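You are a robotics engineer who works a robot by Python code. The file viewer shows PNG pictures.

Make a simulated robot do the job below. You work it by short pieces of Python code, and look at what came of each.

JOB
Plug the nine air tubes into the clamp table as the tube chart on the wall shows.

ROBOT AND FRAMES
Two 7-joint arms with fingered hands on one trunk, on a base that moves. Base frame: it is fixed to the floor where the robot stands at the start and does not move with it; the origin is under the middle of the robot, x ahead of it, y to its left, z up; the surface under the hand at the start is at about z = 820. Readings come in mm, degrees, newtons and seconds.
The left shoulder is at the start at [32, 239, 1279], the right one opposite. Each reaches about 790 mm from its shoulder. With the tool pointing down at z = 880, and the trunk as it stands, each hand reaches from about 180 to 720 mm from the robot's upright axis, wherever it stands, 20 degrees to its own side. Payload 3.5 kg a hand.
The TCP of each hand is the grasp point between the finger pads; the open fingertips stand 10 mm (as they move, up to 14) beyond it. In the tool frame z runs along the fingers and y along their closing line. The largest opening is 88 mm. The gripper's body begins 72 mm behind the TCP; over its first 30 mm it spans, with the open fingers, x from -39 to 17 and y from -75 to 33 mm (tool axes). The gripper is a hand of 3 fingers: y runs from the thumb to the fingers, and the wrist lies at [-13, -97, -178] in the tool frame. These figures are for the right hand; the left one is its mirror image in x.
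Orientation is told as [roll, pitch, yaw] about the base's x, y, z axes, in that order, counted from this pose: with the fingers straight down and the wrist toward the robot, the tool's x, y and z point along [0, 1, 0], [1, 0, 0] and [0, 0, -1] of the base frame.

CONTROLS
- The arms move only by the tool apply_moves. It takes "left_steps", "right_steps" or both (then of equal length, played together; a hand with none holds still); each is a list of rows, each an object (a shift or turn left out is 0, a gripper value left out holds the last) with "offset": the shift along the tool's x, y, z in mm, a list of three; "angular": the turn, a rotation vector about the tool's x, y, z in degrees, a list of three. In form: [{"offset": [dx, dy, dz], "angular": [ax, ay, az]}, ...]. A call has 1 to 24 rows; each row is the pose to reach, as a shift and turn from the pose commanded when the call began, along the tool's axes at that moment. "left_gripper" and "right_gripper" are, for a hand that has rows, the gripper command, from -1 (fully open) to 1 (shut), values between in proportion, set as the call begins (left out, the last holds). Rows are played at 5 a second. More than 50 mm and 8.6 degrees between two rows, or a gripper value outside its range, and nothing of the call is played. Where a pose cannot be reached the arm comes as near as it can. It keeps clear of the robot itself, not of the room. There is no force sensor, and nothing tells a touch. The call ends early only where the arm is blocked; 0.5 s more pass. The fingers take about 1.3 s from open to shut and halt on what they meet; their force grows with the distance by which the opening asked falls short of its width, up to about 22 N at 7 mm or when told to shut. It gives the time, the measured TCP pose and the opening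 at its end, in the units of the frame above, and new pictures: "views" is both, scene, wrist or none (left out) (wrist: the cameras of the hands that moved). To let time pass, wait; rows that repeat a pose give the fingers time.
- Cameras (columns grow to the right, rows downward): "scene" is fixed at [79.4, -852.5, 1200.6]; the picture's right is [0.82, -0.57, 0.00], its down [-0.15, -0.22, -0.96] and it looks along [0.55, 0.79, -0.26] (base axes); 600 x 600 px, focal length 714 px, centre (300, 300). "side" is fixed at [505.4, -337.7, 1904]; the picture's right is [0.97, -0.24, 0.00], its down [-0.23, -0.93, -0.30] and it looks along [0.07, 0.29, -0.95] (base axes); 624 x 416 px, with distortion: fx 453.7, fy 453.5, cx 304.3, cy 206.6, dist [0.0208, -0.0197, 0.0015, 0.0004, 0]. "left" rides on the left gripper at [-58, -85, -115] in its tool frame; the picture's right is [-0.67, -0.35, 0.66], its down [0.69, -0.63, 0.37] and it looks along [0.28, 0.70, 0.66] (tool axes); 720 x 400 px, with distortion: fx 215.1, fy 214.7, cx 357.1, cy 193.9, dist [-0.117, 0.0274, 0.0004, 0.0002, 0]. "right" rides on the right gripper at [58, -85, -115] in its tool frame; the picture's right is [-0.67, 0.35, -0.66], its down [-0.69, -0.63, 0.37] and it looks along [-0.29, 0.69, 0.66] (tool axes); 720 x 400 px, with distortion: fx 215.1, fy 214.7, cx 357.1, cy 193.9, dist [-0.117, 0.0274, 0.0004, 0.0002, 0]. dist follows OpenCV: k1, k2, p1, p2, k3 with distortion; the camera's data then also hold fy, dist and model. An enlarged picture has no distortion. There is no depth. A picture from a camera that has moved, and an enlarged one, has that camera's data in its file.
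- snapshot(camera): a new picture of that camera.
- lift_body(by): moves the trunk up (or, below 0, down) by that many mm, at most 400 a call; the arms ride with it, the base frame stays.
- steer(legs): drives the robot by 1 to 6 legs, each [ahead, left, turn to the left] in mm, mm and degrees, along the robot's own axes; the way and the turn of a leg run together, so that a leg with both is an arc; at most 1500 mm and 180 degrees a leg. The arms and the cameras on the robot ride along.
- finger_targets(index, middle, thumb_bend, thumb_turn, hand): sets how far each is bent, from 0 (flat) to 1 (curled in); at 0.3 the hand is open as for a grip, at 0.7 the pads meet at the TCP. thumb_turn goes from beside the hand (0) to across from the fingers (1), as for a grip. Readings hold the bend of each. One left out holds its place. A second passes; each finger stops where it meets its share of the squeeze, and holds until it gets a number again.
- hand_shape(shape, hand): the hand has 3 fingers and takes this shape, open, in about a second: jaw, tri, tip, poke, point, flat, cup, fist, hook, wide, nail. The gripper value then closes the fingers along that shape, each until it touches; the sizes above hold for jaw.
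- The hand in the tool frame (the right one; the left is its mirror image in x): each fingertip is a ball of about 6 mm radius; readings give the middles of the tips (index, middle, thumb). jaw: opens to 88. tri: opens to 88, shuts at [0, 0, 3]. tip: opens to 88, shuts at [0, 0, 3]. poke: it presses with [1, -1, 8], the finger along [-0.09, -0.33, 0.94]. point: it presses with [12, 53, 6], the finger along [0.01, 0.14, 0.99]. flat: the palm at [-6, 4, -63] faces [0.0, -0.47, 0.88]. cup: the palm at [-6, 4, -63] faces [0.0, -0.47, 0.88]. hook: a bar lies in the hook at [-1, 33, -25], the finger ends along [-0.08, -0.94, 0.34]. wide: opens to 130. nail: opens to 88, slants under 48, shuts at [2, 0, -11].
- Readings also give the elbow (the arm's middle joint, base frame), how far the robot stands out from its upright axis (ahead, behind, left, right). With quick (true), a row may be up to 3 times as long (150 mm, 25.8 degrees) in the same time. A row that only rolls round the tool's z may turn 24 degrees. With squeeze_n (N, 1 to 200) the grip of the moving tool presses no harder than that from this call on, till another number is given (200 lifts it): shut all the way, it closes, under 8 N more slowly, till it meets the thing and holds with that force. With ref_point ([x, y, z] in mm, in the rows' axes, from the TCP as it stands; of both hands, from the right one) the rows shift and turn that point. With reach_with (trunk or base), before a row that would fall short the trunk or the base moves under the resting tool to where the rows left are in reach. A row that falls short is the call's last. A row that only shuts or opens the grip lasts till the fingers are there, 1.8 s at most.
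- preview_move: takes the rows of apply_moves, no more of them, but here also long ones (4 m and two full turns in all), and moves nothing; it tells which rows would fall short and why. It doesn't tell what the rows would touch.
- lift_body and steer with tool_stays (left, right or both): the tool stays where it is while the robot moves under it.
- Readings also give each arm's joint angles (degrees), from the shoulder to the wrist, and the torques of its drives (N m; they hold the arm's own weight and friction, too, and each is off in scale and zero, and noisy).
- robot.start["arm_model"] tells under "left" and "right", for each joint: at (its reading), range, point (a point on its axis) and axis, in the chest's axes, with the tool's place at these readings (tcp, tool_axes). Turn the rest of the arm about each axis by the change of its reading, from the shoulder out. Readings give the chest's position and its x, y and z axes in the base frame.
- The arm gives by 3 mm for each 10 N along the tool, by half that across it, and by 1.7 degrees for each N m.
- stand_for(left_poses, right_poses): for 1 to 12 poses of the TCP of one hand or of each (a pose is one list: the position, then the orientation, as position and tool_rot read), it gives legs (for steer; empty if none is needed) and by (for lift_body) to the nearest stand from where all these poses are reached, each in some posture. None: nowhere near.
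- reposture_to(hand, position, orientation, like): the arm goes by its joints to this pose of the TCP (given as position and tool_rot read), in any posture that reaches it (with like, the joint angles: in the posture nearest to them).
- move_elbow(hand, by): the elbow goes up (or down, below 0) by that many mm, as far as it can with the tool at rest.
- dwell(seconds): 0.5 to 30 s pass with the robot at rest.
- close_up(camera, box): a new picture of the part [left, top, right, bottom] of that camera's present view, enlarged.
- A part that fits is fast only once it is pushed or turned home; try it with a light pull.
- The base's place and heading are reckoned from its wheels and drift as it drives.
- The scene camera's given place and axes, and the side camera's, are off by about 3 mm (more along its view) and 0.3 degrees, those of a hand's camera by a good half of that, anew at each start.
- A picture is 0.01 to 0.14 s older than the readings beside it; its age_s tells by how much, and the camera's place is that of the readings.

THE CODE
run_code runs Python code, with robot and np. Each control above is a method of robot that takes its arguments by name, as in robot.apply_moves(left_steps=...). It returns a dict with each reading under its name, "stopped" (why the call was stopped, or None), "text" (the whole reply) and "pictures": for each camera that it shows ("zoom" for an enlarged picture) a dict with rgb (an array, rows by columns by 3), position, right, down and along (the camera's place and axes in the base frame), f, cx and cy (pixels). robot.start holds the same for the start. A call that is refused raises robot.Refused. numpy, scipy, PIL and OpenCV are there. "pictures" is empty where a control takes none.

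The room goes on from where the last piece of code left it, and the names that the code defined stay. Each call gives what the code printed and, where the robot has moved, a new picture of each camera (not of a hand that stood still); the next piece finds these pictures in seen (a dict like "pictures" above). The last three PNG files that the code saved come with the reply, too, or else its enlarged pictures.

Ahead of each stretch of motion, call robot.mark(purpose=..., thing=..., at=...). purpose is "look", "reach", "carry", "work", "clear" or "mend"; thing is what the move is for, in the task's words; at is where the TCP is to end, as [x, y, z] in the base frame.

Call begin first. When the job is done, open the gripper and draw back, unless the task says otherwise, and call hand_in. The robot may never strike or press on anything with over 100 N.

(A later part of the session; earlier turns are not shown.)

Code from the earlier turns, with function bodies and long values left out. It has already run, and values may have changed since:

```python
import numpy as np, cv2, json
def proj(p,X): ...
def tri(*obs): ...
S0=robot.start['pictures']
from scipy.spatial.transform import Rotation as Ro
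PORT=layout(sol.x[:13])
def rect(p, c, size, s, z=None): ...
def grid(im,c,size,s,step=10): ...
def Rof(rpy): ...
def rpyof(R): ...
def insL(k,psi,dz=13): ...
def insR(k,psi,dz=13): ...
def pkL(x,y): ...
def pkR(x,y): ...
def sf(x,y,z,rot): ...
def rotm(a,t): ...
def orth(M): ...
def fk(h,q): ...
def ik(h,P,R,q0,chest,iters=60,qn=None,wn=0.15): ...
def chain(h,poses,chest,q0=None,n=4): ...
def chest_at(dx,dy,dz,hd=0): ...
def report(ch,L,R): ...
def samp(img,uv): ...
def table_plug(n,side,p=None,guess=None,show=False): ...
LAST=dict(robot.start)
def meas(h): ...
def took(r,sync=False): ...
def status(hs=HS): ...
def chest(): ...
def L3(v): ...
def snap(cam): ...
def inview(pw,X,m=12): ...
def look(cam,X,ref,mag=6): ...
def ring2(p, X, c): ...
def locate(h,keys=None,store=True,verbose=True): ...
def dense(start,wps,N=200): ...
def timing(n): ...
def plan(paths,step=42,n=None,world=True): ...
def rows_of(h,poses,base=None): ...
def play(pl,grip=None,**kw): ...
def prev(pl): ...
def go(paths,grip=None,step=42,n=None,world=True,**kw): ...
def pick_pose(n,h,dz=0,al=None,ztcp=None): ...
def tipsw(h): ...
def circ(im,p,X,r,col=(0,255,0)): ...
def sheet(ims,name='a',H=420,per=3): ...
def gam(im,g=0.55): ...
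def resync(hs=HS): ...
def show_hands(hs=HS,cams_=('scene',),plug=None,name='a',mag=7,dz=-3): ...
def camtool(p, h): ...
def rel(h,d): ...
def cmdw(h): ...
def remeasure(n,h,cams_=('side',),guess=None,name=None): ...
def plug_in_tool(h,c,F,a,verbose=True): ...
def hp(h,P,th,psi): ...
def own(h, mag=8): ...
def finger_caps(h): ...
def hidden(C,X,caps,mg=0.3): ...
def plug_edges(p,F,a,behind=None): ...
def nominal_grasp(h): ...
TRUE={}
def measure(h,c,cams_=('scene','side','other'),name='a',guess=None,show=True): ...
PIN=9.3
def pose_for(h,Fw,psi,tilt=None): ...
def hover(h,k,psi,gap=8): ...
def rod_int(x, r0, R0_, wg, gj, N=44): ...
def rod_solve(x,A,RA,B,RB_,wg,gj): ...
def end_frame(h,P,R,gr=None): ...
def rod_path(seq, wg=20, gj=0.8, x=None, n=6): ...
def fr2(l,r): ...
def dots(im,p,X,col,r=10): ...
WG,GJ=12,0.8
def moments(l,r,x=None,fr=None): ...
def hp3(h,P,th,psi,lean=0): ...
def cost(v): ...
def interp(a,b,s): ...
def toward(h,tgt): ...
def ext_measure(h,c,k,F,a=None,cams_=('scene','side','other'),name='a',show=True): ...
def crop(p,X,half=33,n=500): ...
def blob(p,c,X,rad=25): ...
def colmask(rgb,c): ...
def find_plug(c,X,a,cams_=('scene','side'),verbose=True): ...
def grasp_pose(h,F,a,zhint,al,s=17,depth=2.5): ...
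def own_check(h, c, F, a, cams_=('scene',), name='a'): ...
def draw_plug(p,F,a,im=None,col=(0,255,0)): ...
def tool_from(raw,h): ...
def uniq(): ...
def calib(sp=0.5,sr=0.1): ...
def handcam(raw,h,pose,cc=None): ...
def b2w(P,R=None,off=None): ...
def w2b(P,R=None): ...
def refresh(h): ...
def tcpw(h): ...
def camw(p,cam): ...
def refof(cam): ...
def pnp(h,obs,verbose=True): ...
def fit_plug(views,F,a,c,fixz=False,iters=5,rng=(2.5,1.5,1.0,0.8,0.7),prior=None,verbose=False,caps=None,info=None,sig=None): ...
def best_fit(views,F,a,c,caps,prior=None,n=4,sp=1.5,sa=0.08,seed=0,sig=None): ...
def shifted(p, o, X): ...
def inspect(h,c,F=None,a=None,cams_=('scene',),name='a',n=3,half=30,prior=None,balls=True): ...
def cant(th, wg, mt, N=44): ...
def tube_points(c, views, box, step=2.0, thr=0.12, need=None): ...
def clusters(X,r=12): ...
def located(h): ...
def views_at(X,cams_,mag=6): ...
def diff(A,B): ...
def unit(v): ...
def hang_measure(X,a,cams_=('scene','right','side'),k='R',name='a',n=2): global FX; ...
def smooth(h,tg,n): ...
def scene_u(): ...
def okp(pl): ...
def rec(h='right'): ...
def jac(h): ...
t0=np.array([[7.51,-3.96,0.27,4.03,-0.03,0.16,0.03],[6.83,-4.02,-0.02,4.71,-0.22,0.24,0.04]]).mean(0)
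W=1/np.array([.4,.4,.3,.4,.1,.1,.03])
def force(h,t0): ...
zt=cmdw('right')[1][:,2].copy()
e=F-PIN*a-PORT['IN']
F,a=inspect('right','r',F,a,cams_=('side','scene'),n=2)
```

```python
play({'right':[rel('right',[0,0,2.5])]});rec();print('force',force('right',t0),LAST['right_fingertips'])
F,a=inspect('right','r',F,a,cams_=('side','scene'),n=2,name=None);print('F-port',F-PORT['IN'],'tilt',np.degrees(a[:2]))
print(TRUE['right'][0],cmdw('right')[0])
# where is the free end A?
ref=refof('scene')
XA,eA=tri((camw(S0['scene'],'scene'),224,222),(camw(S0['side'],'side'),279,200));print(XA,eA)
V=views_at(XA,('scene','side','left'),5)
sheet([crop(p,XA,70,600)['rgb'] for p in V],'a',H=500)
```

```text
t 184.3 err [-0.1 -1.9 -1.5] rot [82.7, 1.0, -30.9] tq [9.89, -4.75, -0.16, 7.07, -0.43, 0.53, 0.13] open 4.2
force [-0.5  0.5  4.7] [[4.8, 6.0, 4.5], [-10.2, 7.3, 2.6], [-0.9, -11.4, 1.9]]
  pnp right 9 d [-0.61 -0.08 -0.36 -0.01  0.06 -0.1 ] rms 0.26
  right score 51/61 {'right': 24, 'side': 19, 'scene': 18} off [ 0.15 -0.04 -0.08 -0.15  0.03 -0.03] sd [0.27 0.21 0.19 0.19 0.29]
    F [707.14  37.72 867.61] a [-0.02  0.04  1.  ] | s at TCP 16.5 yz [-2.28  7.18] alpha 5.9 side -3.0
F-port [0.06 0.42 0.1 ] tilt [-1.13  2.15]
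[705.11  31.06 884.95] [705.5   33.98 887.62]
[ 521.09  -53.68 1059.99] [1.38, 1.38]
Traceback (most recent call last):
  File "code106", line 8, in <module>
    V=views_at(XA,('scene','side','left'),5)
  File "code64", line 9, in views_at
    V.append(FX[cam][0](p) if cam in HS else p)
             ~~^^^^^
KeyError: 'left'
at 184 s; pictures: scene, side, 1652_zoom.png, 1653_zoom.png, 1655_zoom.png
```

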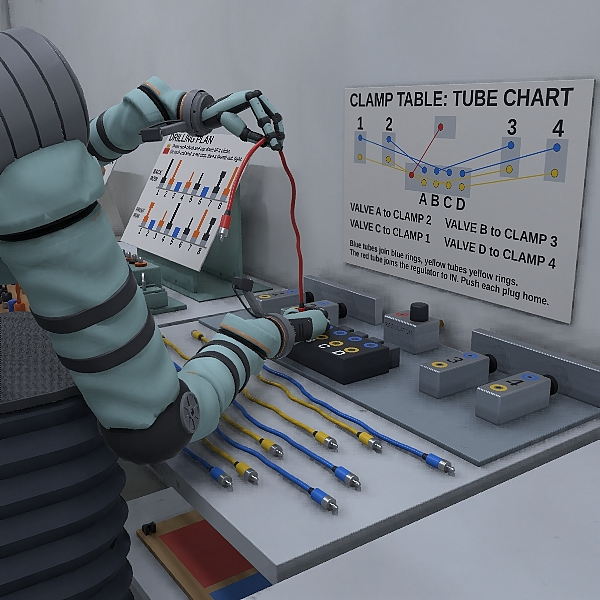

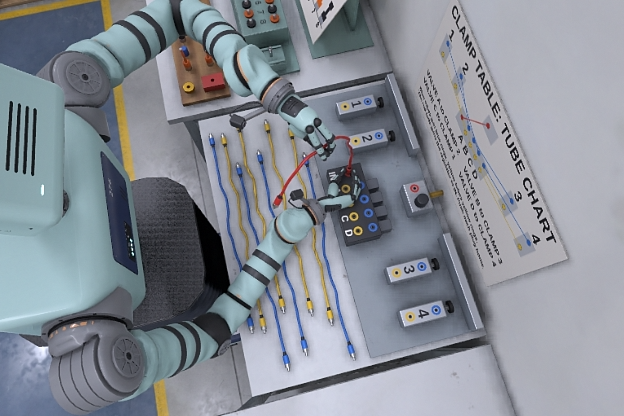

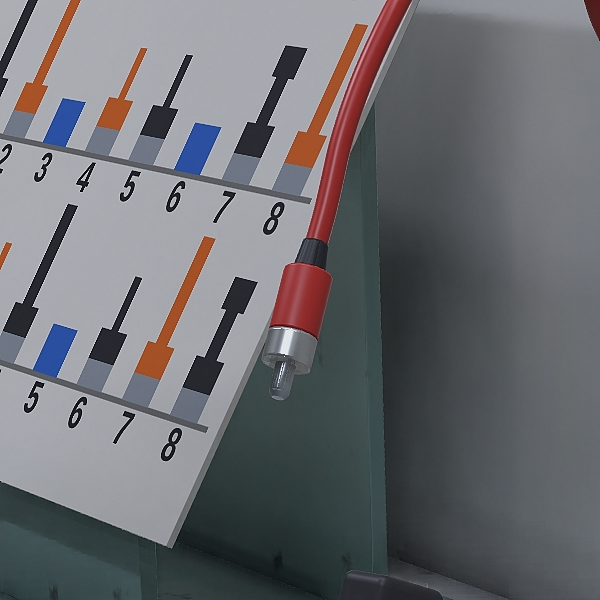

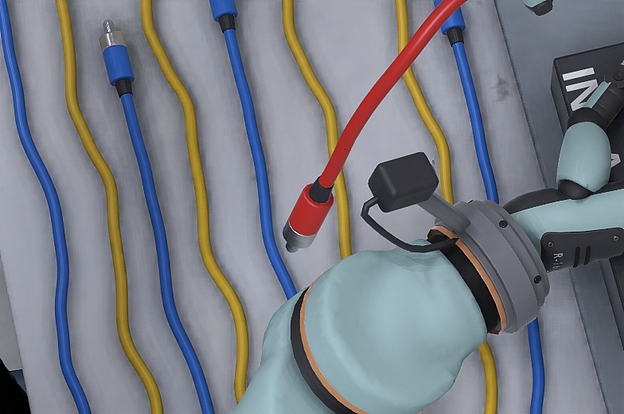

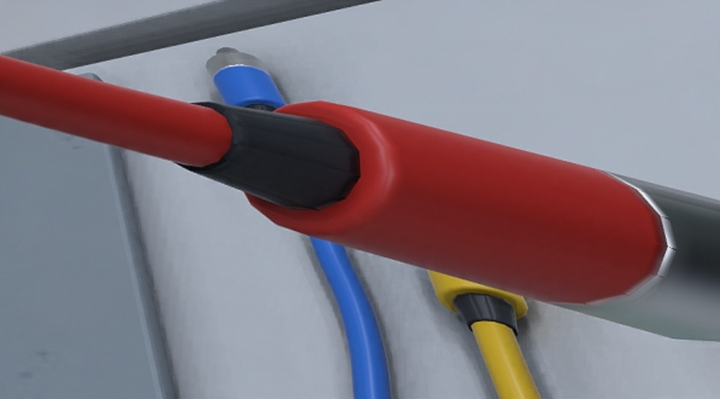

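```python
def vframe(Pb,yaw,start):
    # boot end of an upright plug; tangent up at the start, down at the end
    t=np.array([0,0,1.]) if start else np.array([0,0,-1.]);y=np.array([np.cos(np.radians(yaw)),np.sin(np.radians(yaw)),0])
    return np.array(Pb,float)+[0,0,34],np.stack([y,np.cross(t,y),t],1)
def arch0(A,B):
    # planar untwisted arch by continuation from a straight tube
    A=np.array(A,float);B=np.array(B,float);u=B-A;u[2]=0;sp=np.linalg.norm(u);u/=sp;n=np.cross([0,0,1.],u);seq=[]
    for th,f in ((12,0),(30,0.12),(50,0.35),(70,0.65),(90,1)):
        t=np.radians(th);ta=u*np.cos(t)+[0,0,np.sin(t)];tb=u*np.cos(t)-[0,0,np.sin(t)];s_=432+(sp-432)*f
        seq.append(((A+[0,0,34],np.stack([n,np.cross(ta,n),ta],1)),(A+[0,0,34]+u*s_+[0,0,(B[2]-A[2])*f],np.stack([n,np.cross(tb,n),tb],1))))
    o=rod_path(seq,0.0,GJ,x=np.r_[-38*u,n*0.8],n=4)[-1];x=o['x']
    for wg in (3,6,9,12): x,P,mB,e=rod_solve(x,*seq[-1][0],*seq[-1][1],wg,GJ)
    return x,P,seq[-1],np.degrees(np.arctan2(n[1],n[0]))
x0,P0,fr0,yw=arch0(PORT['IN'],PORT['R']);print(x0,P0[::4])
for sg in (1,):
    x=x0
    for tw in range(20,260,20):
        x,P,mB,e=rod_solve(x,*fr0[0],*vframe(PORT['R'],yw-sg*tw,False),WG,GJ)
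        if tw%60==0: print(tw,'mB',mB,e,'quarter pts',P[[11,22,33]].round(0).tolist())
```

```text
[-90.07  52.54 -23.47   4.98   8.54  -0.  ] [[707.08  37.31 901.5 ]
 [724.58  27.1  933.02]
 [754.05   9.91 918.37]
 [759.83   6.54 879.48]
 [760.63   6.07 839.62]
 [782.62  -6.76 811.39]
 [810.38 -22.95 829.51]
 [808.37 -21.78 868.59]
 [796.18 -14.67 905.98]
 [802.47 -18.34 943.78]
 [834.   -36.73 947.18]
 [846.76 -44.18 911.53]]
60 mB [ 2.42  4.81 -1.58] 1.0828816387298908e-06 quarter pts [[764.0, 12.0, 890.0], [799.0, -19.0, 816.0], [792.0, -19.0, 918.0]]
120 mB [ 1.13  3.51 -3.15] 0.000592814783967446 quarter pts [[769.0, 18.0, 891.0], [803.0, -24.0, 826.0], [788.0, -23.0, 929.0]]
180 mB [ 0.89  4.01 -4.78] 0.006260542726450774 quarter pts [[773.0, 24.0, 896.0], [797.0, -22.0, 827.0], [784.0, -28.0, 928.0]]
240 mB [ 1.86  6.47 -6.55] 0.02484384187892989 quarter pts [[776.0, 30.0, 907.0], [782.0, -8.0, 822.0], [776.0, -33.0, 915.0]]
at 184 s; pictures: none, as the robot has not moved
```

```python
def arch0(A,B,wg=12):
    A=np.array(A,float);B=np.array(B,float);u=B-A;u[2]=0;sp=np.linalg.norm(u);u/=sp;n=np.cross([0,0,1.],u);yw=np.degrees(np.arctan2(n[1],n[0]))
    x=np.r_[0,0,0,n*np.pi];fa=vframe(A,yw,True)
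    for f in np.linspace(0,1,9):
        fb=vframe(A+u*(280.1+(sp-280.1)*f)+[0,0,(B[2]-A[2])*f],yw,False);x,P,mB,e=rod_solve(x,*fa,*fb,wg*f,GJ)
    return x,P,(fa,fb),yw,mB
x0,P0,fr0,yw,mB=arch0(PORT['IN'],PORT['R']);print(x0,mB,P0[::4].round(0).tolist())
x=x0
for tw in range(20,260,20):
    x,P,mB,e=rod_solve(x,*fr0[0],*vframe(PORT['R'],yw-tw,False),WG,GJ)
    if tw%60==0: print(tw,'mB',mB,round(e,4),'quarter pts',P[[11,22,33]].round(0).tolist())
```

```text
[-16.73   9.76  -6.39  -0.77  -1.32   0.  ] [-0.58 -1.   -0.  ] [[707.0, 37.0, 902.0], [706.0, 38.0, 941.0], [705.0, 39.0, 981.0], [710.0, 35.0, 1021.0], [727.0, 26.0, 1056.0], [755.0, 10.0, 1078.0], [789.0, -10.0, 1081.0], [819.0, -28.0, 1063.0], [838.0, -39.0, 1030.0], [847.0, -44.0, 991.0], [848.0, -45.0, 952.0], [847.0, -44.0, 912.0]]
60 mB [-1.02 -0.7  -0.78] 0.0 quarter pts [[710.0, 40.0, 1011.0], [772.0, 1.0, 1083.0], [840.0, -43.0, 1021.0]]
120 mB [-1.41 -0.32 -1.57] 0.0 quarter pts [[712.0, 43.0, 1011.0], [773.0, 2.0, 1083.0], [839.0, -45.0, 1021.0]]
180 mB [-1.74  0.13 -2.35] 0.0 quarter pts [[715.0, 45.0, 1011.0], [774.0, 3.0, 1083.0], [837.0, -47.0, 1021.0]]
240 mB [-2.    0.65 -3.12] 0.0 quarter pts [[719.0, 48.0, 1010.0], [775.0, 5.0, 1083.0], [835.0, -49.0, 1020.0]]
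at 184 s; pictures: none, as the robot has not moved
```

```python
o=fk('right',np.array(LAST['right_joint angles']));Pt,Rt,pts,axs=o
print('pts in tool',np.round((pts-Pt)@Rt,1));print('axes',np.round(axs@Rt,2))
ax7=(axs@Rt)[6];W7=np.array([-13,-97,-178.])
if ax7[2]<0: ax7=-ax7
print(ax7,np.linalg.norm(pts[3]-pts[0]),np.linalg.norm(pts[6]-pts[3]))
P,R=TRUE['right']
ims=[]
for cam in ('scene','side'):
    X=P+R@np.array([0,-45,-100.]);raw,p=look(cam,X,refof(cam),2.6);q=crop(p,X,140,800);im=q['rgb'].copy()
    for s in range(0,140,20):
        u=proj(q,P+R@(W7+ax7*s));cv2.circle(im,(int(u[0]),int(u[1])),3,(255,255,0),-1);cv2.putText(im,str(s),(int(u[0])+4,int(u[1])),0,0.4,(255,255,0),1)
    for s,r in ((0,45),(60,36),(80,34)): circ(im,q,P+R@(W7+ax7*s),r,(0,255,0))
    circ(im,q,P+R@np.array([58,-85,-115.]),20,(255,0,255))
    ims.append(im)
sheet(ims,'a',H=800)
```

```text
pts in tool [[ 246.5 -308.3 -513.6]
 [ 241.5 -266.9 -566.5]
 [ 158.3 -243.7 -539.9]
 [ -25.5 -183.  -451.6]
 [ -40.6 -151.5 -362.3]
 [ -12.8  -96.9 -177.8]
 [ -12.7  -63.8 -133.9]]
axes [[ 0.2   0.51 -0.84]
 [-0.38 -0.75 -0.55]
 [-0.92  0.26  0.29]
 [ 0.16  0.94 -0.3 ]
 [ 0.14  0.28  0.95]
 [ 0.83  0.49  0.26]
 [-0.    0.6   0.8 ]]
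[-0.   0.6  0.8] 305.8054411484209 339.50217239884404
at 184 s; pictures: a.png
```

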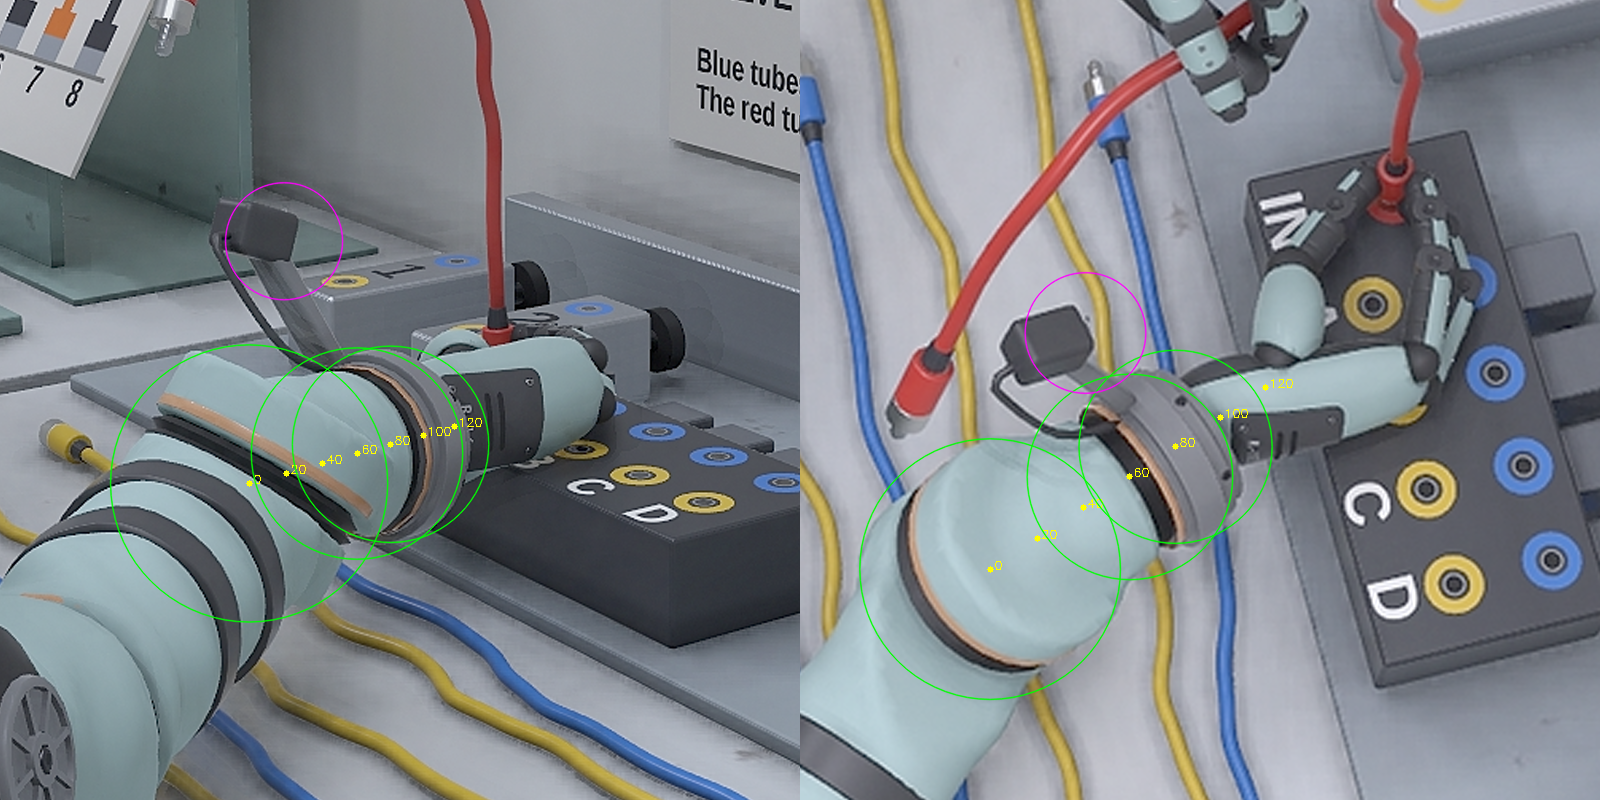

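```python
def seg(A,B,r0,r1=None,st=4):
    A=np.array(A,float);B=np.array(B,float);r1=r0 if r1 is None else r1;n=max(2,int(np.linalg.norm(B-A)/st)+1);t=np.linspace(0,1,n)[:,None]
    return np.hstack([A+(B-A)*t,r0+(r1-r0)*t])
def handmodel(h,op=0):
    # spheres (x,y,z,r) in the tool frame; op: mm by which each side stands off a held plug
    S={}
    for nm,x,x2 in (('index',4.7,6),('middle',-9,-13)):
        S[nm]=np.vstack([seg([x,8.5+op,3.3],[x,18+op*0.9,-9],5.8,7),seg([x,18+op*0.9,-9],[(x+x2)/2,26+op*0.6,-28],7,8),seg([(x+x2)/2,26+op*0.6,-28],[x2,28,-60],8,9),[[x,10+op,9,3]]])
    S['thumb']=np.vstack([seg([0,-12-op,2],[0,-23-op*0.9,-13],6.3,8.5),seg([0,-23-op*0.9,-13],[0,-32-op*0.6,-33],8.5,10),seg([0,-32-op*0.6,-36],[0,-22,-66],13,14),[[0,-13-op,8,3]]])
    S['palm']=np.vstack([seg([x,24,-64],[x-4,-40,-100],11,16,6) for x in (-12,-3,6)])
    fl=[];e1=np.array([1.,0,0]);e2=np.cross(ax7,e1)
    for s in (60,72,84):
        for t in np.linspace(0,2*np.pi,20,endpoint=False): fl.append([*(W7+ax7*s+28*(np.cos(t)*e1+np.sin(t)*e2)),6.5])
    S['flange']=np.array(fl+[[*(W7+ax7*66),26]]);S['wrist']=seg(W7,W7+ax7*40,48,35,10)
    cl=np.array([-0.29,0.69,0.66]);cp=np.array([58,-85,-115.])
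    S['camera']=np.vstack([[[*(cp-11*cl),17]],seg(cp-11*cl,W7+ax7*75+[30,0,0],7,7,8),seg(cp-28*cl,W7+ax7*50+[36,0,0],4,4,8)])
    names=sum([[k]*len(v) for k,v in S.items()],[]);A=np.vstack(list(S.values()))
    if h=='left': A=A*[-1,1,1,1]
    return A,np.array(names)
def handw(h,pose,op=0):
    A,nm=handmodel(h,op);return np.c_[pose[0]+A[:,:3]@pose[1].T,A[:,3]],nm
BOX={'valve':([655,-133,820],[741,56,867.5]),'solen':([741,-125,820],[772,14,856]),'plate':([643,-388,810],[915,280,825.5]),'table':([367,-405,700],[930,294,819.5]),
 'reg':([820,-106,820],[877,-22,877.5]),'fenceR':([876,-388,820],[890,-150,876]),'fenceL':([876,40,820],[890,280,876]),'wall':([918,-900,0],[1000,900,2000])}
for c_ in '1234': y_=PORT[c_+'y'][1];BOX['clamp'+c_]=([727,y_-19,820],[828,y_+19,867.5]);BOX['pad'+c_]=([828,y_-16,830],[860,y_+16,866])
SEATED=['IN'];ARCH={}
def obstacles(skip=()):
    O={}
    for k in SEATED:
        if k not in skip: O['plug '+k]=np.vstack([seg(PORT[k],PORT[k]+[0,0,21],6.4,6.4,3),seg(PORT[k]+[0,0,26],PORT[k]+[0,0,34],4,3.5,3)])
    for k,Pp in ARCH.items():
        if k not in skip: O['tube '+k]=np.vstack([seg(Pp[i],Pp[i+1],3,3,4) for i in range(len(Pp)-1)])
    return O
def sdist(A,B):
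    D=np.linalg.norm(A[:,None,:3]-B[None,:,:3],axis=2)-A[:,None,3]-B[None,:,3];i,j=np.unravel_index(D.argmin(),D.shape);return D[i,j],i,j
def clear(h,pose,op=0,skip=(),extra=None,top=4,lim=25):
    A,nm=handw(h,pose,op);out=[]
    for k,(lo,hi) in BOX.items():
        q=np.maximum(np.array(lo)-A[:,:3],A[:,:3]-np.array(hi));d=np.linalg.norm(np.maximum(q,0),axis=1)+np.minimum(q.max(1),0)-A[:,3]
        for part in set(nm[d<lim]): out.append((round(float(d[nm==part].min()),1),str(part),k))
    q=np.c_[np.hypot(A[:,0]-848.7,A[:,1]+80.7)-14,A[:,2]-902];d=np.linalg.norm(np.maximum(q,0),axis=1)+np.minimum(q.max(1),0)-A[:,3]
    if d.min()<lim: out.append((round(float(d.min()),1),str(nm[d.argmin()]),'knob'))
    O=obstacles(skip);O.update(extra or {})
    for k,B in O.items():
        d,i,j=sdist(A,B)
        if d<lim: out.append((round(float(d),1),str(nm[i]),k))
    return sorted(out)[:top]
def ins_pose(h,k,psi,al,s=17,depth=6.5,dz=0):
    sg=1 if h=='left' else -1;zh=Rof([-sg*90,0,sg*psi])[:,2]
    return grasp_pose(h,PORT[k]+[0,0,dz],np.array([0,0,1.]),zh,al,s=s,depth=depth)
ARCH['red']=P0
for psi in (-10,0,5,10,60,65,70,75,80):
    for al in (10,14):
        print(psi,al,clear('left',ins_pose('left','R',psi,al,s=15),op=4,top=5))
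```

```text
-10 10 [(-0.3, 'wrist', 'clamp2'), (0.2, 'flange', 'clamp2'), (0.9, 'middle', 'reg'), (4.4, 'flange', 'pad2'), (7.7, 'palm', 'fenceL')]
-10 14 [(1.3, 'middle', 'reg'), (9.5, 'flange', 'clamp2'), (9.8, 'thumb', 'reg'), (10.0, 'index', 'tube red'), (11.3, 'wrist', 'clamp2')]
0 10 [(-3.2, 'wrist', 'clamp2'), (0.9, 'middle', 'reg'), (1.9, 'flange', 'clamp2'), (9.5, 'thumb', 'reg'), (10.2, 'index', 'tube red')]
0 14 [(1.3, 'middle', 'reg'), (9.3, 'wrist', 'clamp2'), (9.8, 'thumb', 'reg'), (10.0, 'index', 'tube red'), (10.6, 'flange', 'clamp2')]
5 10 [(-3.7, 'wrist', 'clamp2'), (0.9, 'middle', 'reg'), (2.6, 'flange', 'clamp2'), (9.5, 'thumb', 'reg'), (10.2, 'index', 'tube red')]
5 14 [(1.3, 'middle', 'reg'), (9.1, 'wrist', 'clamp2'), (9.8, 'thumb', 'reg'), (10.0, 'index', 'tube red'), (12.0, 'flange', 'clamp2')]
10 10 [(-3.1, 'wrist', 'clamp2'), (0.9, 'middle', 'reg'), (5.0, 'flange', 'clamp2'), (9.5, 'thumb', 'reg'), (10.2, 'index', 'tube red')]
10 14 [(1.3, 'middle', 'reg'), (9.5, 'wrist', 'clamp2'), (9.8, 'thumb', 'reg'), (10.0, 'index', 'tube red'), (14.1, 'flange', 'clamp2')]
60 10 [(-1.5, 'flange', 'valve'), (-1.2, 'wrist', 'valve'), (0.9, 'middle', 'reg'), (6.1, 'thumb', 'knob'), (9.5, 'thumb', 'reg')]
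60 14 [(1.3, 'middle', 'reg'), (6.2, 'thumb', 'knob'), (7.2, 'flange', 'valve'), (9.8, 'thumb', 'reg'), (10.0, 'index', 'tube red')]
65 10 [(-1.5, 'flange', 'valve'), (-1.1, 'wrist', 'valve'), (0.9, 'middle', 'reg'), (5.1, 'thumb', 'knob'), (9.5, 'thumb', 'reg')]
65 14 [(1.3, 'middle', 'reg'), (5.1, 'thumb', 'knob'), (7.2, 'flange', 'valve'), (9.8, 'thumb', 'reg'), (10.0, 'index', 'tube red')]
70 10 [(-1.5, 'flange', 'valve'), (-1.5, 'wrist', 'valve'), (0.9, 'middle', 'reg'), (4.3, 'thumb', 'knob'), (9.5, 'thumb', 'reg')]
70 14 [(1.3, 'middle', 'reg'), (4.3, 'thumb', 'knob'), (7.2, 'flange', 'valve'), (9.8, 'thumb', 'reg'), (10.0, 'index', 'tube red')]
75 10 [(-2.4, 'wrist', 'valve'), (-1.5, 'flange', 'valve'), (0.9, 'middle', 'reg'), (3.6, 'thumb', 'knob'), (9.5, 'thumb', 'reg')]
75 14 [(1.3, 'middle', 'reg'), (3.6, 'thumb', 'knob'), (7.2, 'flange', 'valve'), (9.8, 'thumb', 'reg'), (9.8, 'wrist', 'valve')]
80 10 [(-3.3, 'wrist', 'valve'), (-1.5, 'flange', 'valve'), (0.9, 'middle', 'reg'), (2.9, 'thumb', 'knob'), (9.5, 'thumb', 'reg')]
80 14 [(1.3, 'middle', 'reg'), (2.9, 'thumb', 'knob'), (7.2, 'flange', 'valve'), (9.2, 'wrist', 'valve'), (9.8, 'thumb', 'reg')]
at 184 s; pictures: none, as the robot has not moved
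```

```python
for psi in (55,60,65,70):
    I=ins_pose('left','R',psi,14,s=15,dz=-4)
    A_,nm=handw('left',I,4);O=obstacles()
    print(psi,'IN plug',round(sdist(A_,O['plug IN'])[0],1),'leg',round(sdist(A_,O['tube red'][:40])[0],1))
    mid=(I[0]+[-90,-110,110],I[1])
    pl={'left':[w2b(*mid),w2b(I[0]+[0,0,25],I[1]),w2b(*I)]}
    print('  ',okp(pl))
```

```text
55 IN plug 15.4 leg 15.9
   (False, 'left hand would fall short: row 2, 3 (row 2: the arm would meet the other arm; short by 135.0 mm and 0.0 degrees; the last pose is in reach with the trunk moved by -50.0 mm; with reach_with the robot looks for a place from which the rows are in reach)')
60 IN plug 26.0 leg 27.6
   (False, 'left hand would fall short: row 2, 3 (row 2: the arm would meet the other arm; short by 117.0 mm and 0.0 degrees; the last pose is in reach with the trunk moved by -100.0 mm; with reach_with the robot looks for a place from which the rows are in reach)')
65 IN plug 36.1 leg 38.1
   (False, "left hand would fall short: row 1, 2, 3 (row 1: the arm would meet the robot's body; short by 10.0 mm and 5.0 degrees; the last pose is in reach with the trunk moved by -100.0 mm; with reach_with the robot looks for a place from which the rows are in reach)")
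70 IN plug 47.2 leg 49.1
   (False, "left hand would fall short: row 1, 2, 3 (row 1: the arm would meet the robot's body; short by 19.0 mm and 9.0 degrees; the last pose is in reach with the trunk moved by -100.0 mm; with reach_with the robot looks for a place from which the rows are in reach)")
at 184 s; pictures: scene, side
```

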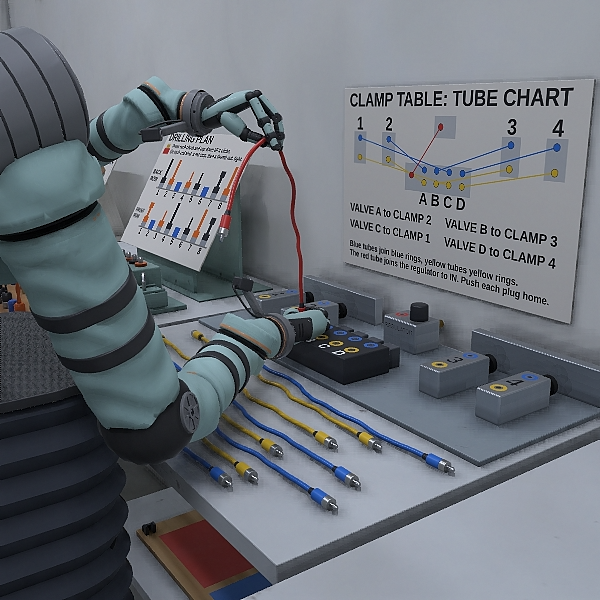

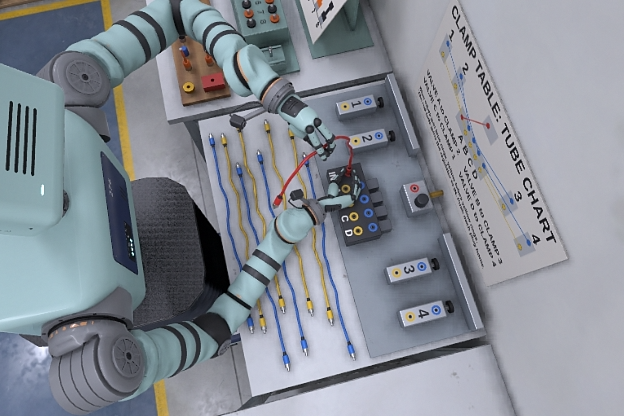

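```python
X=np.array([610,-10,1060.])
V=[look(cam,X,refof(cam),1.6 if cam=='scene' else 2.0)[1] for cam in ('scene','side')]
Xs=tube_points('r',V,[[480,730],[-90,70],[905,1190]],step=2.0)
cl_=[c for c in clusters(Xs,14) if c[1]>8]
for c in sorted(cl_,key=lambda c:c[0][0]): print(c[0].round(0),c[1],end='; ')
print();print(tcpw('left'),tipsw('left'))
def chest_w(dy=0,dz=0,dx=0):
    cp,cR=chest();return b2w(cp,cR)[0]+[dx,dy,dz],b2w(cp,cR)[1]
def armchk(h,poses,ch,q0=None,n=4,show=True):
    q=np.array(LAST[h+'_joint angles']) if q0 is None else q0
    p,r,_,_=fk(h,q);P=ch[1]@p+ch[0];R=ch[1]@r
    for P2,R2 in poses:
        rv=Ro.from_matrix(R2@R.T).as_rotvec()
        for s in np.linspace(0,1,n+1)[1:]:
            q,err,pts,mg=ik(h,P+(P2-P)*s,Ro.from_rotvec(rv*s).as_matrix()@R,q,ch,iters=14 if s<1 else 30)
        if show: print('   ',h[0],P2.round(0),rpyof(R2).round(0),'q',q.round(0),'err %.0f mg %.0f'%(err,mg),'elbow',pts[3].round(0),'rel',(pts[3]-ch[0]).round(0),'S-W %.0f'%np.linalg.norm(pts[5]-pts[1]))
        P,R=P2,R2
    return q
for dy in (-100,-130):
    ch=chest_w(dy);print(dy)
    I=ins_pose('left','R',58,14,s=15,dz=-4)
    armchk('left',[cmdw('left'),(np.array([698,-66,1150.]),Rof([0,-48,-5])),(np.array([640,-20,1120.]),Rof([-50,-20,20])),hp('left',[760,-170,1000],90,50),I],ch)
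```

```text
[ 519.  -58. 1063.] 396; [ 520.  -70. 1101.] 349; [ 522.  -77. 1120.] 111; [ 523.  -65. 1084.] 134; [ 526.  -47. 1057.] 172; [ 532.  -54. 1097.] 245; [ 533.  -58. 1117.] 177; [ 534.  -45. 1080.] 210; [ 536.  -35. 1058.] 233; [ 540.  -54. 1126.] 26; [ 543.  -23. 1053.] 152; [ 543.  -36. 1090.] 193; [ 544.  -43. 1109.] 306; [ 545.  -28. 1077.] 80; [ 551.  -13. 1052.] 32; [ 552.  -40. 1124.] 150; [ 552.  -24. 1088.] 12; [ 555.  -30. 1108.] 132; [ 565.  -30. 1128.] 229; [ 569.  -33. 1140.] 60; [ 573.  -19. 1126.] 18; [ 579.  -22. 1141.] 186; [ 593.  -18. 1152.] 144; [ 603.  -16. 1158.] 36; [ 656.   13. 1133.] 69; [ 667.   20. 1116.] 70; [ 678.   22. 1097.] 121; [ 683.   24. 1080.] 167; [685.   8. 975.] 80; [ 687.   32. 1062.] 170; [688.  13. 954.] 114; [ 691.   40. 1043.] 200; [692.  18. 931.] 156; [695.  23. 968.] 160; [ 696.   39. 1022.] 133; [696.  24. 915.] 169; [696.  26. 984.] 48; [ 697.   50. 1034.] 12; [698.  28. 946.] 196; [ 700.   38. 1003.] 145; [703.  36. 927.] 230; [704.  40. 982.] 157; [705.  46. 991.] 33; [705.  39. 961.] 279; [706.  39. 910.] 154; [709.  46. 941.] 234; [711.  49. 959.] 25; [713.  52. 921.] 197; [716.  57. 935.] 27; [717.  57. 908.] 54; [721.  64. 915.] 13; 
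(array([ 623.23,  -21.22, 1153.89]), array([[ 0.82,  0.39,  0.42],
       [ 0.57, -0.54, -0.61],
       [-0.01,  0.74, -0.67]])) [[ 616.41  -26.   1151.13]
 [ 630.42  -14.12 1149.96]
 [ 623.74  -21.62 1152.93]]
-100
    l [ 622.  -20. 1153.] [  0. -48. -55.] q [ 54.  85. -49. 128.  72.  -2.  19.] err 0 mg 16 elbow [ 334.  367. 1218.] rel [174. 515.  14.] S-W 311
    l [ 698.  -66. 1150.] [ -0. -48.  -5.] q [ 42.  18. -25. 126.  14. -94.  65.] err 0 mg 18 elbow [415. 141. 988.] rel [ 255.  289. -216.] S-W 318
    l [ 640.  -20. 1120.] [-50. -20.  20.] q [ 27.  22.  -6. 138.  47. -93.  92.] err 0 mg 6 elbow [347. 187. 953.] rel [ 186.  336. -251.] S-W 266
    l [ 760. -170. 1000.] [-78.   0.  50.] q [ 27. -11. -21.  90. -32. -51. 137.] err 0 mg 12 elbow [329.  13. 938.] rel [ 169.  161. -266.] S-W 456
    l [842. -41. 890.] [-76.   0.  58.] q [ 34. -15.  14.  63. -61. -16. 133.] err 0 mg 8 elbow [358.   1. 957.] rel [ 198.  149. -247.] S-W 531
-130
    l [ 622.  -20. 1153.] [  0. -48. -55.] q [ 69.  94. -70. 127.  55.  12.  31.] err 0 mg 17 elbow [ 315.  339. 1265.] rel [155. 518.  61.] S-W 316
    l [ 698.  -66. 1150.] [ -0. -48.  -5.] q [  83.   62.  -76.  130.  153.   97. -113.] err 0 mg 11 elbow [ 455.  245. 1233.] rel [295. 423.  28.] S-W 300
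    l [ 640.  -20. 1120.] [-50. -20.  20.] q [ 105.   85. -112.  140.  161.   57.  -34.] err 0 mg 3 elbow [ 363.  303. 1317.] rel [203. 482. 113.] S-W 257
    l [ 760. -170. 1000.] [-78.   0.  50.] q [ 44.  21. -51.  95. 129.  76. -45.] err 0 mg 35 elbow [419. 116. 993.] rel [ 258.  294. -212.] S-W 439
    l [842. -41. 890.] [-76.   0.  58.] q [ 36.  14. -29.  66. 121.  42. -29.] err 0 mg 37 elbow [388.  98. 963.] rel [ 227.  277. -241.] S-W 525
at 184 s; pictures: 1664_zoom.png, 1665_zoom.png
```

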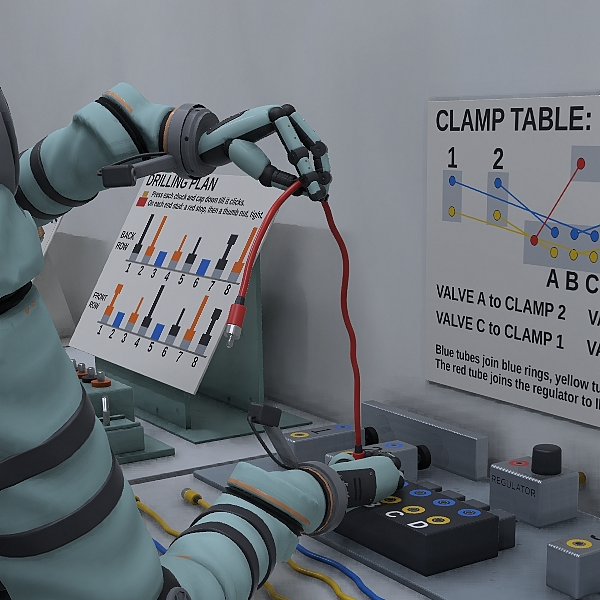

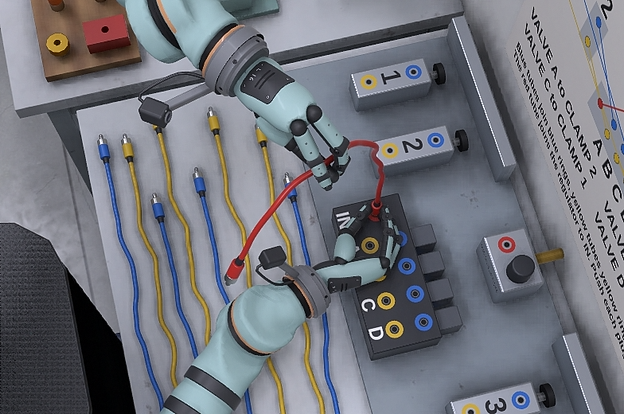

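```python
Pr,Rr=cmdw('right');Pr=Pr+[0,0,-1]
way=[(Pr-22*Rr[:,2]+[0,0,6],Rr),(Pr+[-35,-85,30],hp('right',[0,0,0],85,35)[1]),hp('right',[650,-160,965],75,40)]
pl=plan({'right':way},step=36);pl={'right':[w2b(Pr,Rr)]*2+pl['right']}
ARCH['red']=np.array([[707,37,901],[700,38,1003],[691,40,1043],[683,24,1080],[656,13,1133],[618,-12,1160],[593,-18,1152],[565,-30,1132],[544,-40,1105],[532,-47,1080],[512,-60,1040]],float)
for ps in pl['right'][2:]: print(b2w(*ps)[0].round(0),clear('right',b2w(*ps),op=10,top=2))
o=okp(pl);print(o)
if o[0]:
    robot.mark(purpose='clear',thing='red plug in IN',at=L3(pl['right'][-1][0]))
    play(pl,grip={'right':0.42});status()
    V=[look(cam,PORT['IN']+[0,0,15],refof(cam),6)[1] for cam in ('scene','side')]
    Fi,ai=fit_plug(V,PORT['IN'],np.array([0,0,1.]),'r',sig=[0.2,0.2]);print(Fi-PORT['IN'],np.degrees(ai[:2]))
    sheet([draw_plug(crop(p,Fi+12*ai,35),Fi,ai) for p in V],'a',H=500)
```

```text
[697.  20. 894.] [(9.1, 'palm', 'valve'), (10.0, 'middle', 'valve')]
[684.  -9. 903.] [(20.2, 'middle', 'valve'), (22.4, 'palm', 'valve')]
[674. -38. 912.] []
[666. -68. 923.] []
[660. -97. 935.] []
[ 654. -127.  948.] []
[ 651. -148.  959.] []
[ 650. -160.  965.] []
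(True, 'every row is in reach')
t 187.2 stopped None base [160.8, -53.7, -0.3] chest [158.5, -50.4, 1204.7]
  left [622.4, -22.0, 1153.8] [-0.1, -47.9, -55.0] open 0.1 q [49.7, 55.1, -35.0, 128.1, 54.3, -35.8, 41.1] elbow [403.8, 393.2, 1105.5] cmd [ 621.    -20.85 1153.54] [  0.   -48.   -54.86]
  right [649.1, -161.9, 964.7] [66.8, 0.1, -39.7] open 24.4 q [13.3, 29.6, -30.7, 124.6, 4.5, -64.1, 136.6] elbow [269.2, -421.3, 938.3] cmd [ 649.06 -160.31  965.5 ] [ 67.     0.   -39.86]
[ -9.76 -18.33  53.72] [-2.34  0.45]
at 187 s; pictures: scene, right, side, a.png
```

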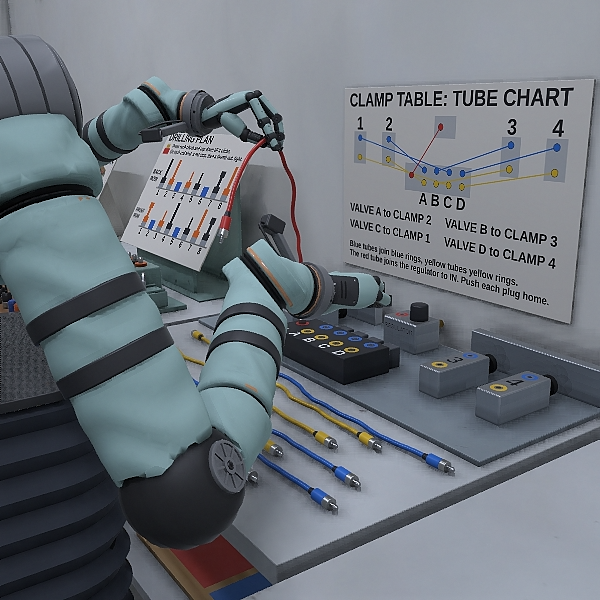

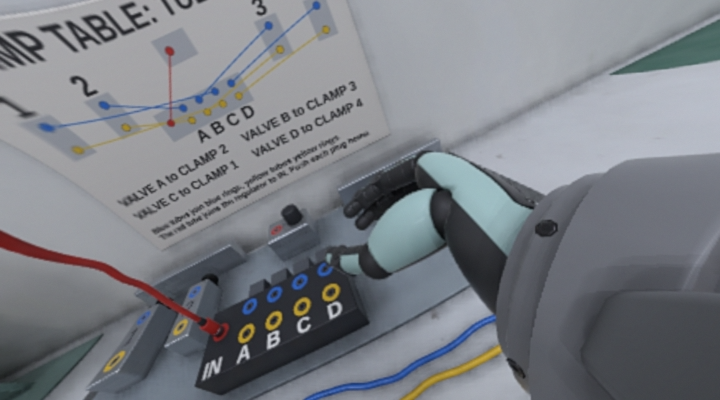

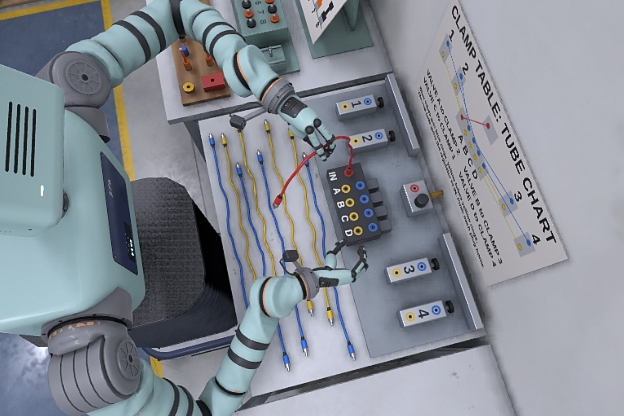

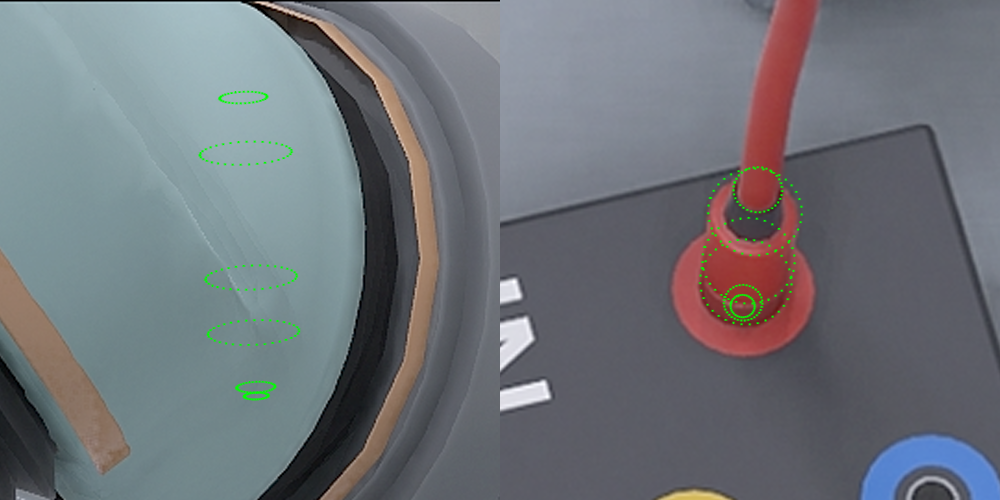

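```python
FX={'right':located('right')}
V=views_at(PORT['IN']+[0,0,15],('right','side'),6)
Fi,ai=fit_plug(V,PORT['IN'],np.array([0,0,1.]),'r',sig=[0.2,0.2]);print(Fi-PORT['IN'],np.degrees(ai[:2]))
sheet([crop(V[0],Fi+12*ai,35)['rgb']]+[draw_plug(crop(p,Fi+12*ai,35),Fi,ai) for p in V],'a',H=500)
def swing(pose,phi,dz=0):
    Rz=rotm([0,0,1],np.radians(phi));c=PORT['IN'];return c+Rz@(pose[0]-c)+[0,0,dz],Rz@pose[1]
def hand_on_tube(h,X,t,az_hint,depth):
    # tool x along the tube tangent t (pointing away from the near plug)
    sx=1 if h=='right' else -1;t=unit(t);z=np.array(az_hint,float);z=unit(z-t*(z@t));x=sx*t
    R=np.stack([x,np.cross(z,x),z],1);return X-R@[0,0,depth],R
for phi in (30,45):
    Lr=swing(cmdw('left'),phi);Rz=rotm([0,0,1],np.radians(phi))
    Xh=swing((np.array([558,-33,1124.]),np.eye(3)),phi)[0];t=Rz@unit(np.array([21,10,27.]))
    for rot in (0,-20,-40):
        hz=Rz@rotm([0,0,1],np.radians(rot))@np.array([0.9,0.43,-0.6])
        H=hand_on_tube('right',Xh,t,hz,-12)
        A_,nm=handw('right',H,10);B_,nb=handw('left',Lr,-4);d,i,j=sdist(A_,B_)
        print(phi,rot,H[0].round(0),rpyof(H[1]).round(0),'hand gap',round(d,1),nm[i],nb[j])
    ch=chest_w(-105)
    armchk('left',[cmdw('left'),Lr],ch);armchk('right',[hand_on_tube('right',Xh,t,Rz@np.array([0.9,0.43,-0.6]),-12),hand_on_tube('right',np.array([790,-110,1085.]),np.array([-0.3,0.55,0.78]),[-0.3,0.9,-0.4],-12)],ch)
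```

```text
[0.35 0.86 0.22] [-1.47  1.23]
30 0 [ 618.  -91. 1116.] [ 49.   0. -34.] hand gap 41.4 thumb thumb
30 -20 [ 621.  -93. 1117.] [ 51. -11. -48.] hand gap 15.9 flange camera
30 -40 [ 623.  -96. 1117.] [ 54. -21. -61.] hand gap -14.0 camera wrist
    l [ 622.  -20. 1153.] [  0. -48. -55.] q [ 58.  88. -55. 127.  70.   2.  20.] err 0 mg 17 elbow [ 331.  362. 1234.] rel [171. 516.  29.] S-W 312
    l [ 663.  -55. 1153.] [  0. -48. -25.] q [ 37.  36. -19. 134.  37. -74.  56.] err 0 mg 10 elbow [ 390.  233. 1012.] rel [ 230.  387. -192.] S-W 284
    r [ 618.  -91. 1116.] [ 49.   0. -34.] q [  41.  -15.  -29.  120.   22. -129.  128.] err 0 mg 8 elbow [ 372. -278.  978.] rel [ 212. -124. -226.] S-W 345
    r [ 787. -101. 1078.] [52. -6. 21.] q [ 66.  16. -22.  59.  94. -66.  38.] err 0 mg 39 elbow [ 493. -402. 1092.] rel [ 333. -248. -113.] S-W 539
45 0 [ 654. -109. 1116.] [ 49.   0. -19.] hand gap 41.4 thumb thumb
45 -20 [ 658. -111. 1117.] [ 51. -11. -33.] hand gap 15.9 flange camera
45 -40 [ 660. -113. 1117.] [ 54. -21. -46.] hand gap -14.0 camera wrist
    l [ 622.  -20. 1153.] [  0. -48. -55.] q [ 58.  88. -55. 127.  70.   2.  20.] err 0 mg 17 elbow [ 331.  362. 1234.] rel [171. 516.  29.] S-W 312
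    l [ 688.  -64. 1153.] [  0. -48. -10.] q [ 42.  25. -25. 129.  22. -91.  66.] err 0 mg 15 elbow [ 415.  174. 1001.] rel [ 255.  328. -203.] S-W 303
    r [ 654. -109. 1116.] [ 49.   0. -19.] q [  48.    4.  -24.  118.   47. -116.  123.] err 0 mg 26 elbow [ 428. -366.  997.] rel [ 268. -212. -207.] S-W 354
    r [ 787. -101. 1078.] [52. -6. 21.] q [ 66.  15. -22.  59.  93. -66.  38.] err 0 mg 38 elbow [ 493. -401. 1091.] rel [ 333. -247. -114.] S-W 539
at 187 s; pictures: a.png
```

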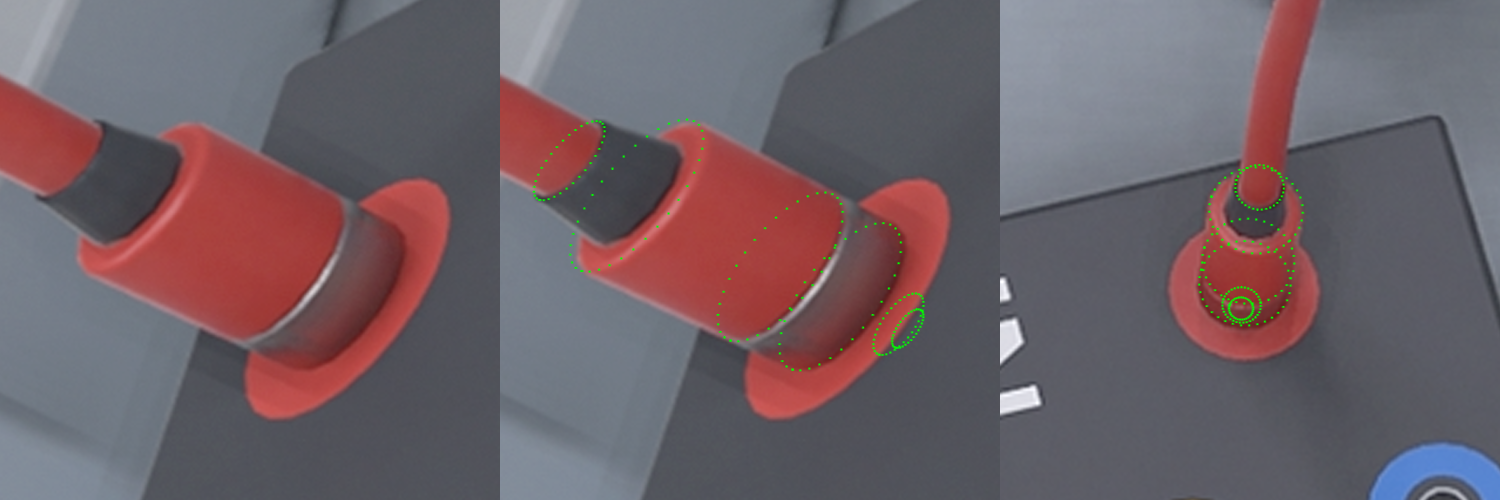

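```python
phi=42;L0=cmdw('left');Rz=rotm([0,0,1],np.radians(phi))
Lw=[swing(L0,phi*f) for f in (0.33,0.66,1)]
Xh=swing((np.array([558,-33,1124.]),np.eye(3)),phi)[0];t=Rz@unit(np.array([21,10,27.]))
H=hand_on_tube('right',Xh,t,Rz@np.array([0.9,0.43,-0.6]),-12);Hpre=(H[0]-62*H[1][:,2],H[1])
Rw=[hp('right',[655,-215,1040],70,32),hp('right',[645,-200,1130],60,26),Hpre]
pl=plan({'left':Lw,'right':Rw},step=30);print(okp(pl))
n=len(pl['left']);tub0=ARCH['red'].copy()
for i in range(n):
    Lp=b2w(*pl['left'][i]);Rp=b2w(*pl['right'][i]);f=(rpyof(Lp[1])[2]-rpyof(L0[1])[2])
    ARCH['red']=np.array([swing((p,np.eye(3)),f)[0] for p in tub0]);plugA=seg(ARCH['red'][-2],ARCH['red'][-1],7)
    print(Rp[0].round(0),round(f),clear('right',Rp,op=14,extra={'left':handw('left',Lp,-4)[0],'A':plugA},lim=60,top=3))
```

```text
(True, 'every row is in reach')
[ 652. -172.  975.] 3 []
[ 654. -193.  994.] 7 []
[ 655. -210. 1018.] 12 []
[ 655. -215. 1045.] 17 []
[ 653. -213. 1074.] 22 []
[ 650. -208. 1102.] 27 []
[ 645. -200. 1129.] 32 []
[ 638. -180. 1147.] 36 [(49.4, 'thumb', 'tube red'), (57.8, 'thumb', 'A')]
[ 632. -160. 1154.] 40 [(43.4, 'thumb', 'tube red')]
[ 629. -150. 1157.] 42 [(41.9, 'index', 'tube red'), (58.2, 'middle', 'A')]
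at 187 s; pictures: scene, side
```

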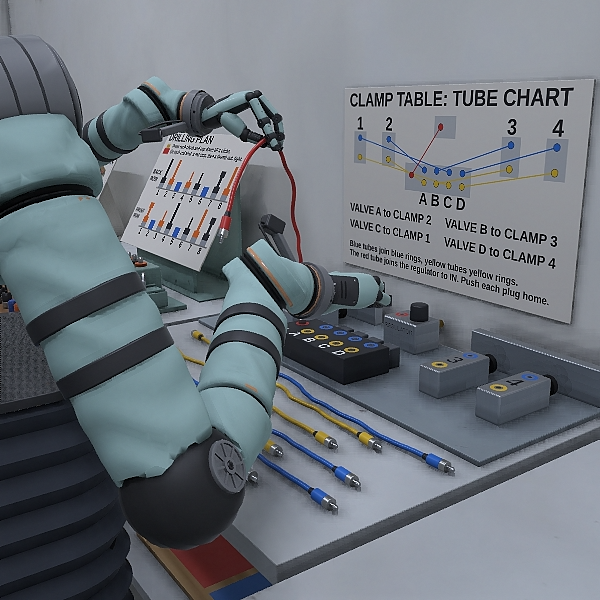

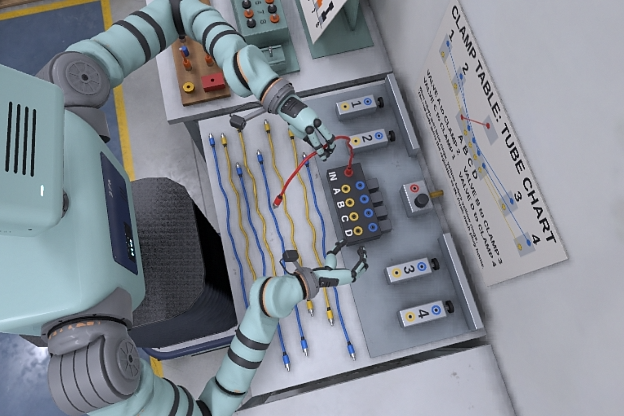

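```python
pl=plan({'left':Lw,'right':Rw},step=24)
robot.mark(purpose='reach',thing='red tube, to pass it to the right hand',at=L3(pl['right'][-1][0]))
play(pl,grip={'right':0.1});took(robot.dwell(seconds=2));status()
V=[look(cam,Xh,refof(cam),3)[1] for cam in ('scene','side','right','left')]
Xs=tube_points('r',V,[[Xh[0]-60,Xh[0]+60],[Xh[1]-80,Xh[1]+70],[1030,1180]],step=1.5,need=3)
P,R=tcpw('right')
for c in sorted([c for c in clusters(Xs,10) if c[1]>12],key=lambda c:c[0][2]): print(c[0].round(0),(R.T@(c[0]-P)).round(0),c[1])
sheet([crop(p,Xh,110,600)['rgb'] for p in V],'a',H=500,per=2)
```

```text
t 192.9 stopped None base [160.8, -53.7, -0.3] chest [158.6, -52.8, 1203.2]
  left [681.3, -64.2, 1154.1] [0.2, -48.1, -13.2] open 0.1 q [52.2, 15.9, -37.3, 121.3, 15.7, -96.6, 75.0] elbow [451.0, 211.5, 1021.1] cmd [ 681.55  -62.6  1153.54] [  0.   -48.   -12.86]
  right [630.6, -150.1, 1157.1] [49.4, 0.0, -22.2] open 37.8 q [55.9, 56.5, -28.9, 134.9, 74.7, -97.6, 144.0] elbow [421.3, -496.4, 1136.4] cmd [ 627.91 -150.07 1157.13] [ 49.26   0.04 -22.35]
[ 642. -118. 1119.] [-6. -1. 50.] 141
[ 646. -110. 1130.] [ 8. -1. 50.] 133
[ 650. -100. 1139.] [22. -2. 52.] 138
[ 654.  -88. 1147.] [36. -2. 56.] 130
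[ 660.  -79. 1154.] [49. -0. 60.] 132
[ 665.  -72. 1160.] [58.  3. 63.] 56
at 193 s; pictures: scene, right, left, side, a.png
```

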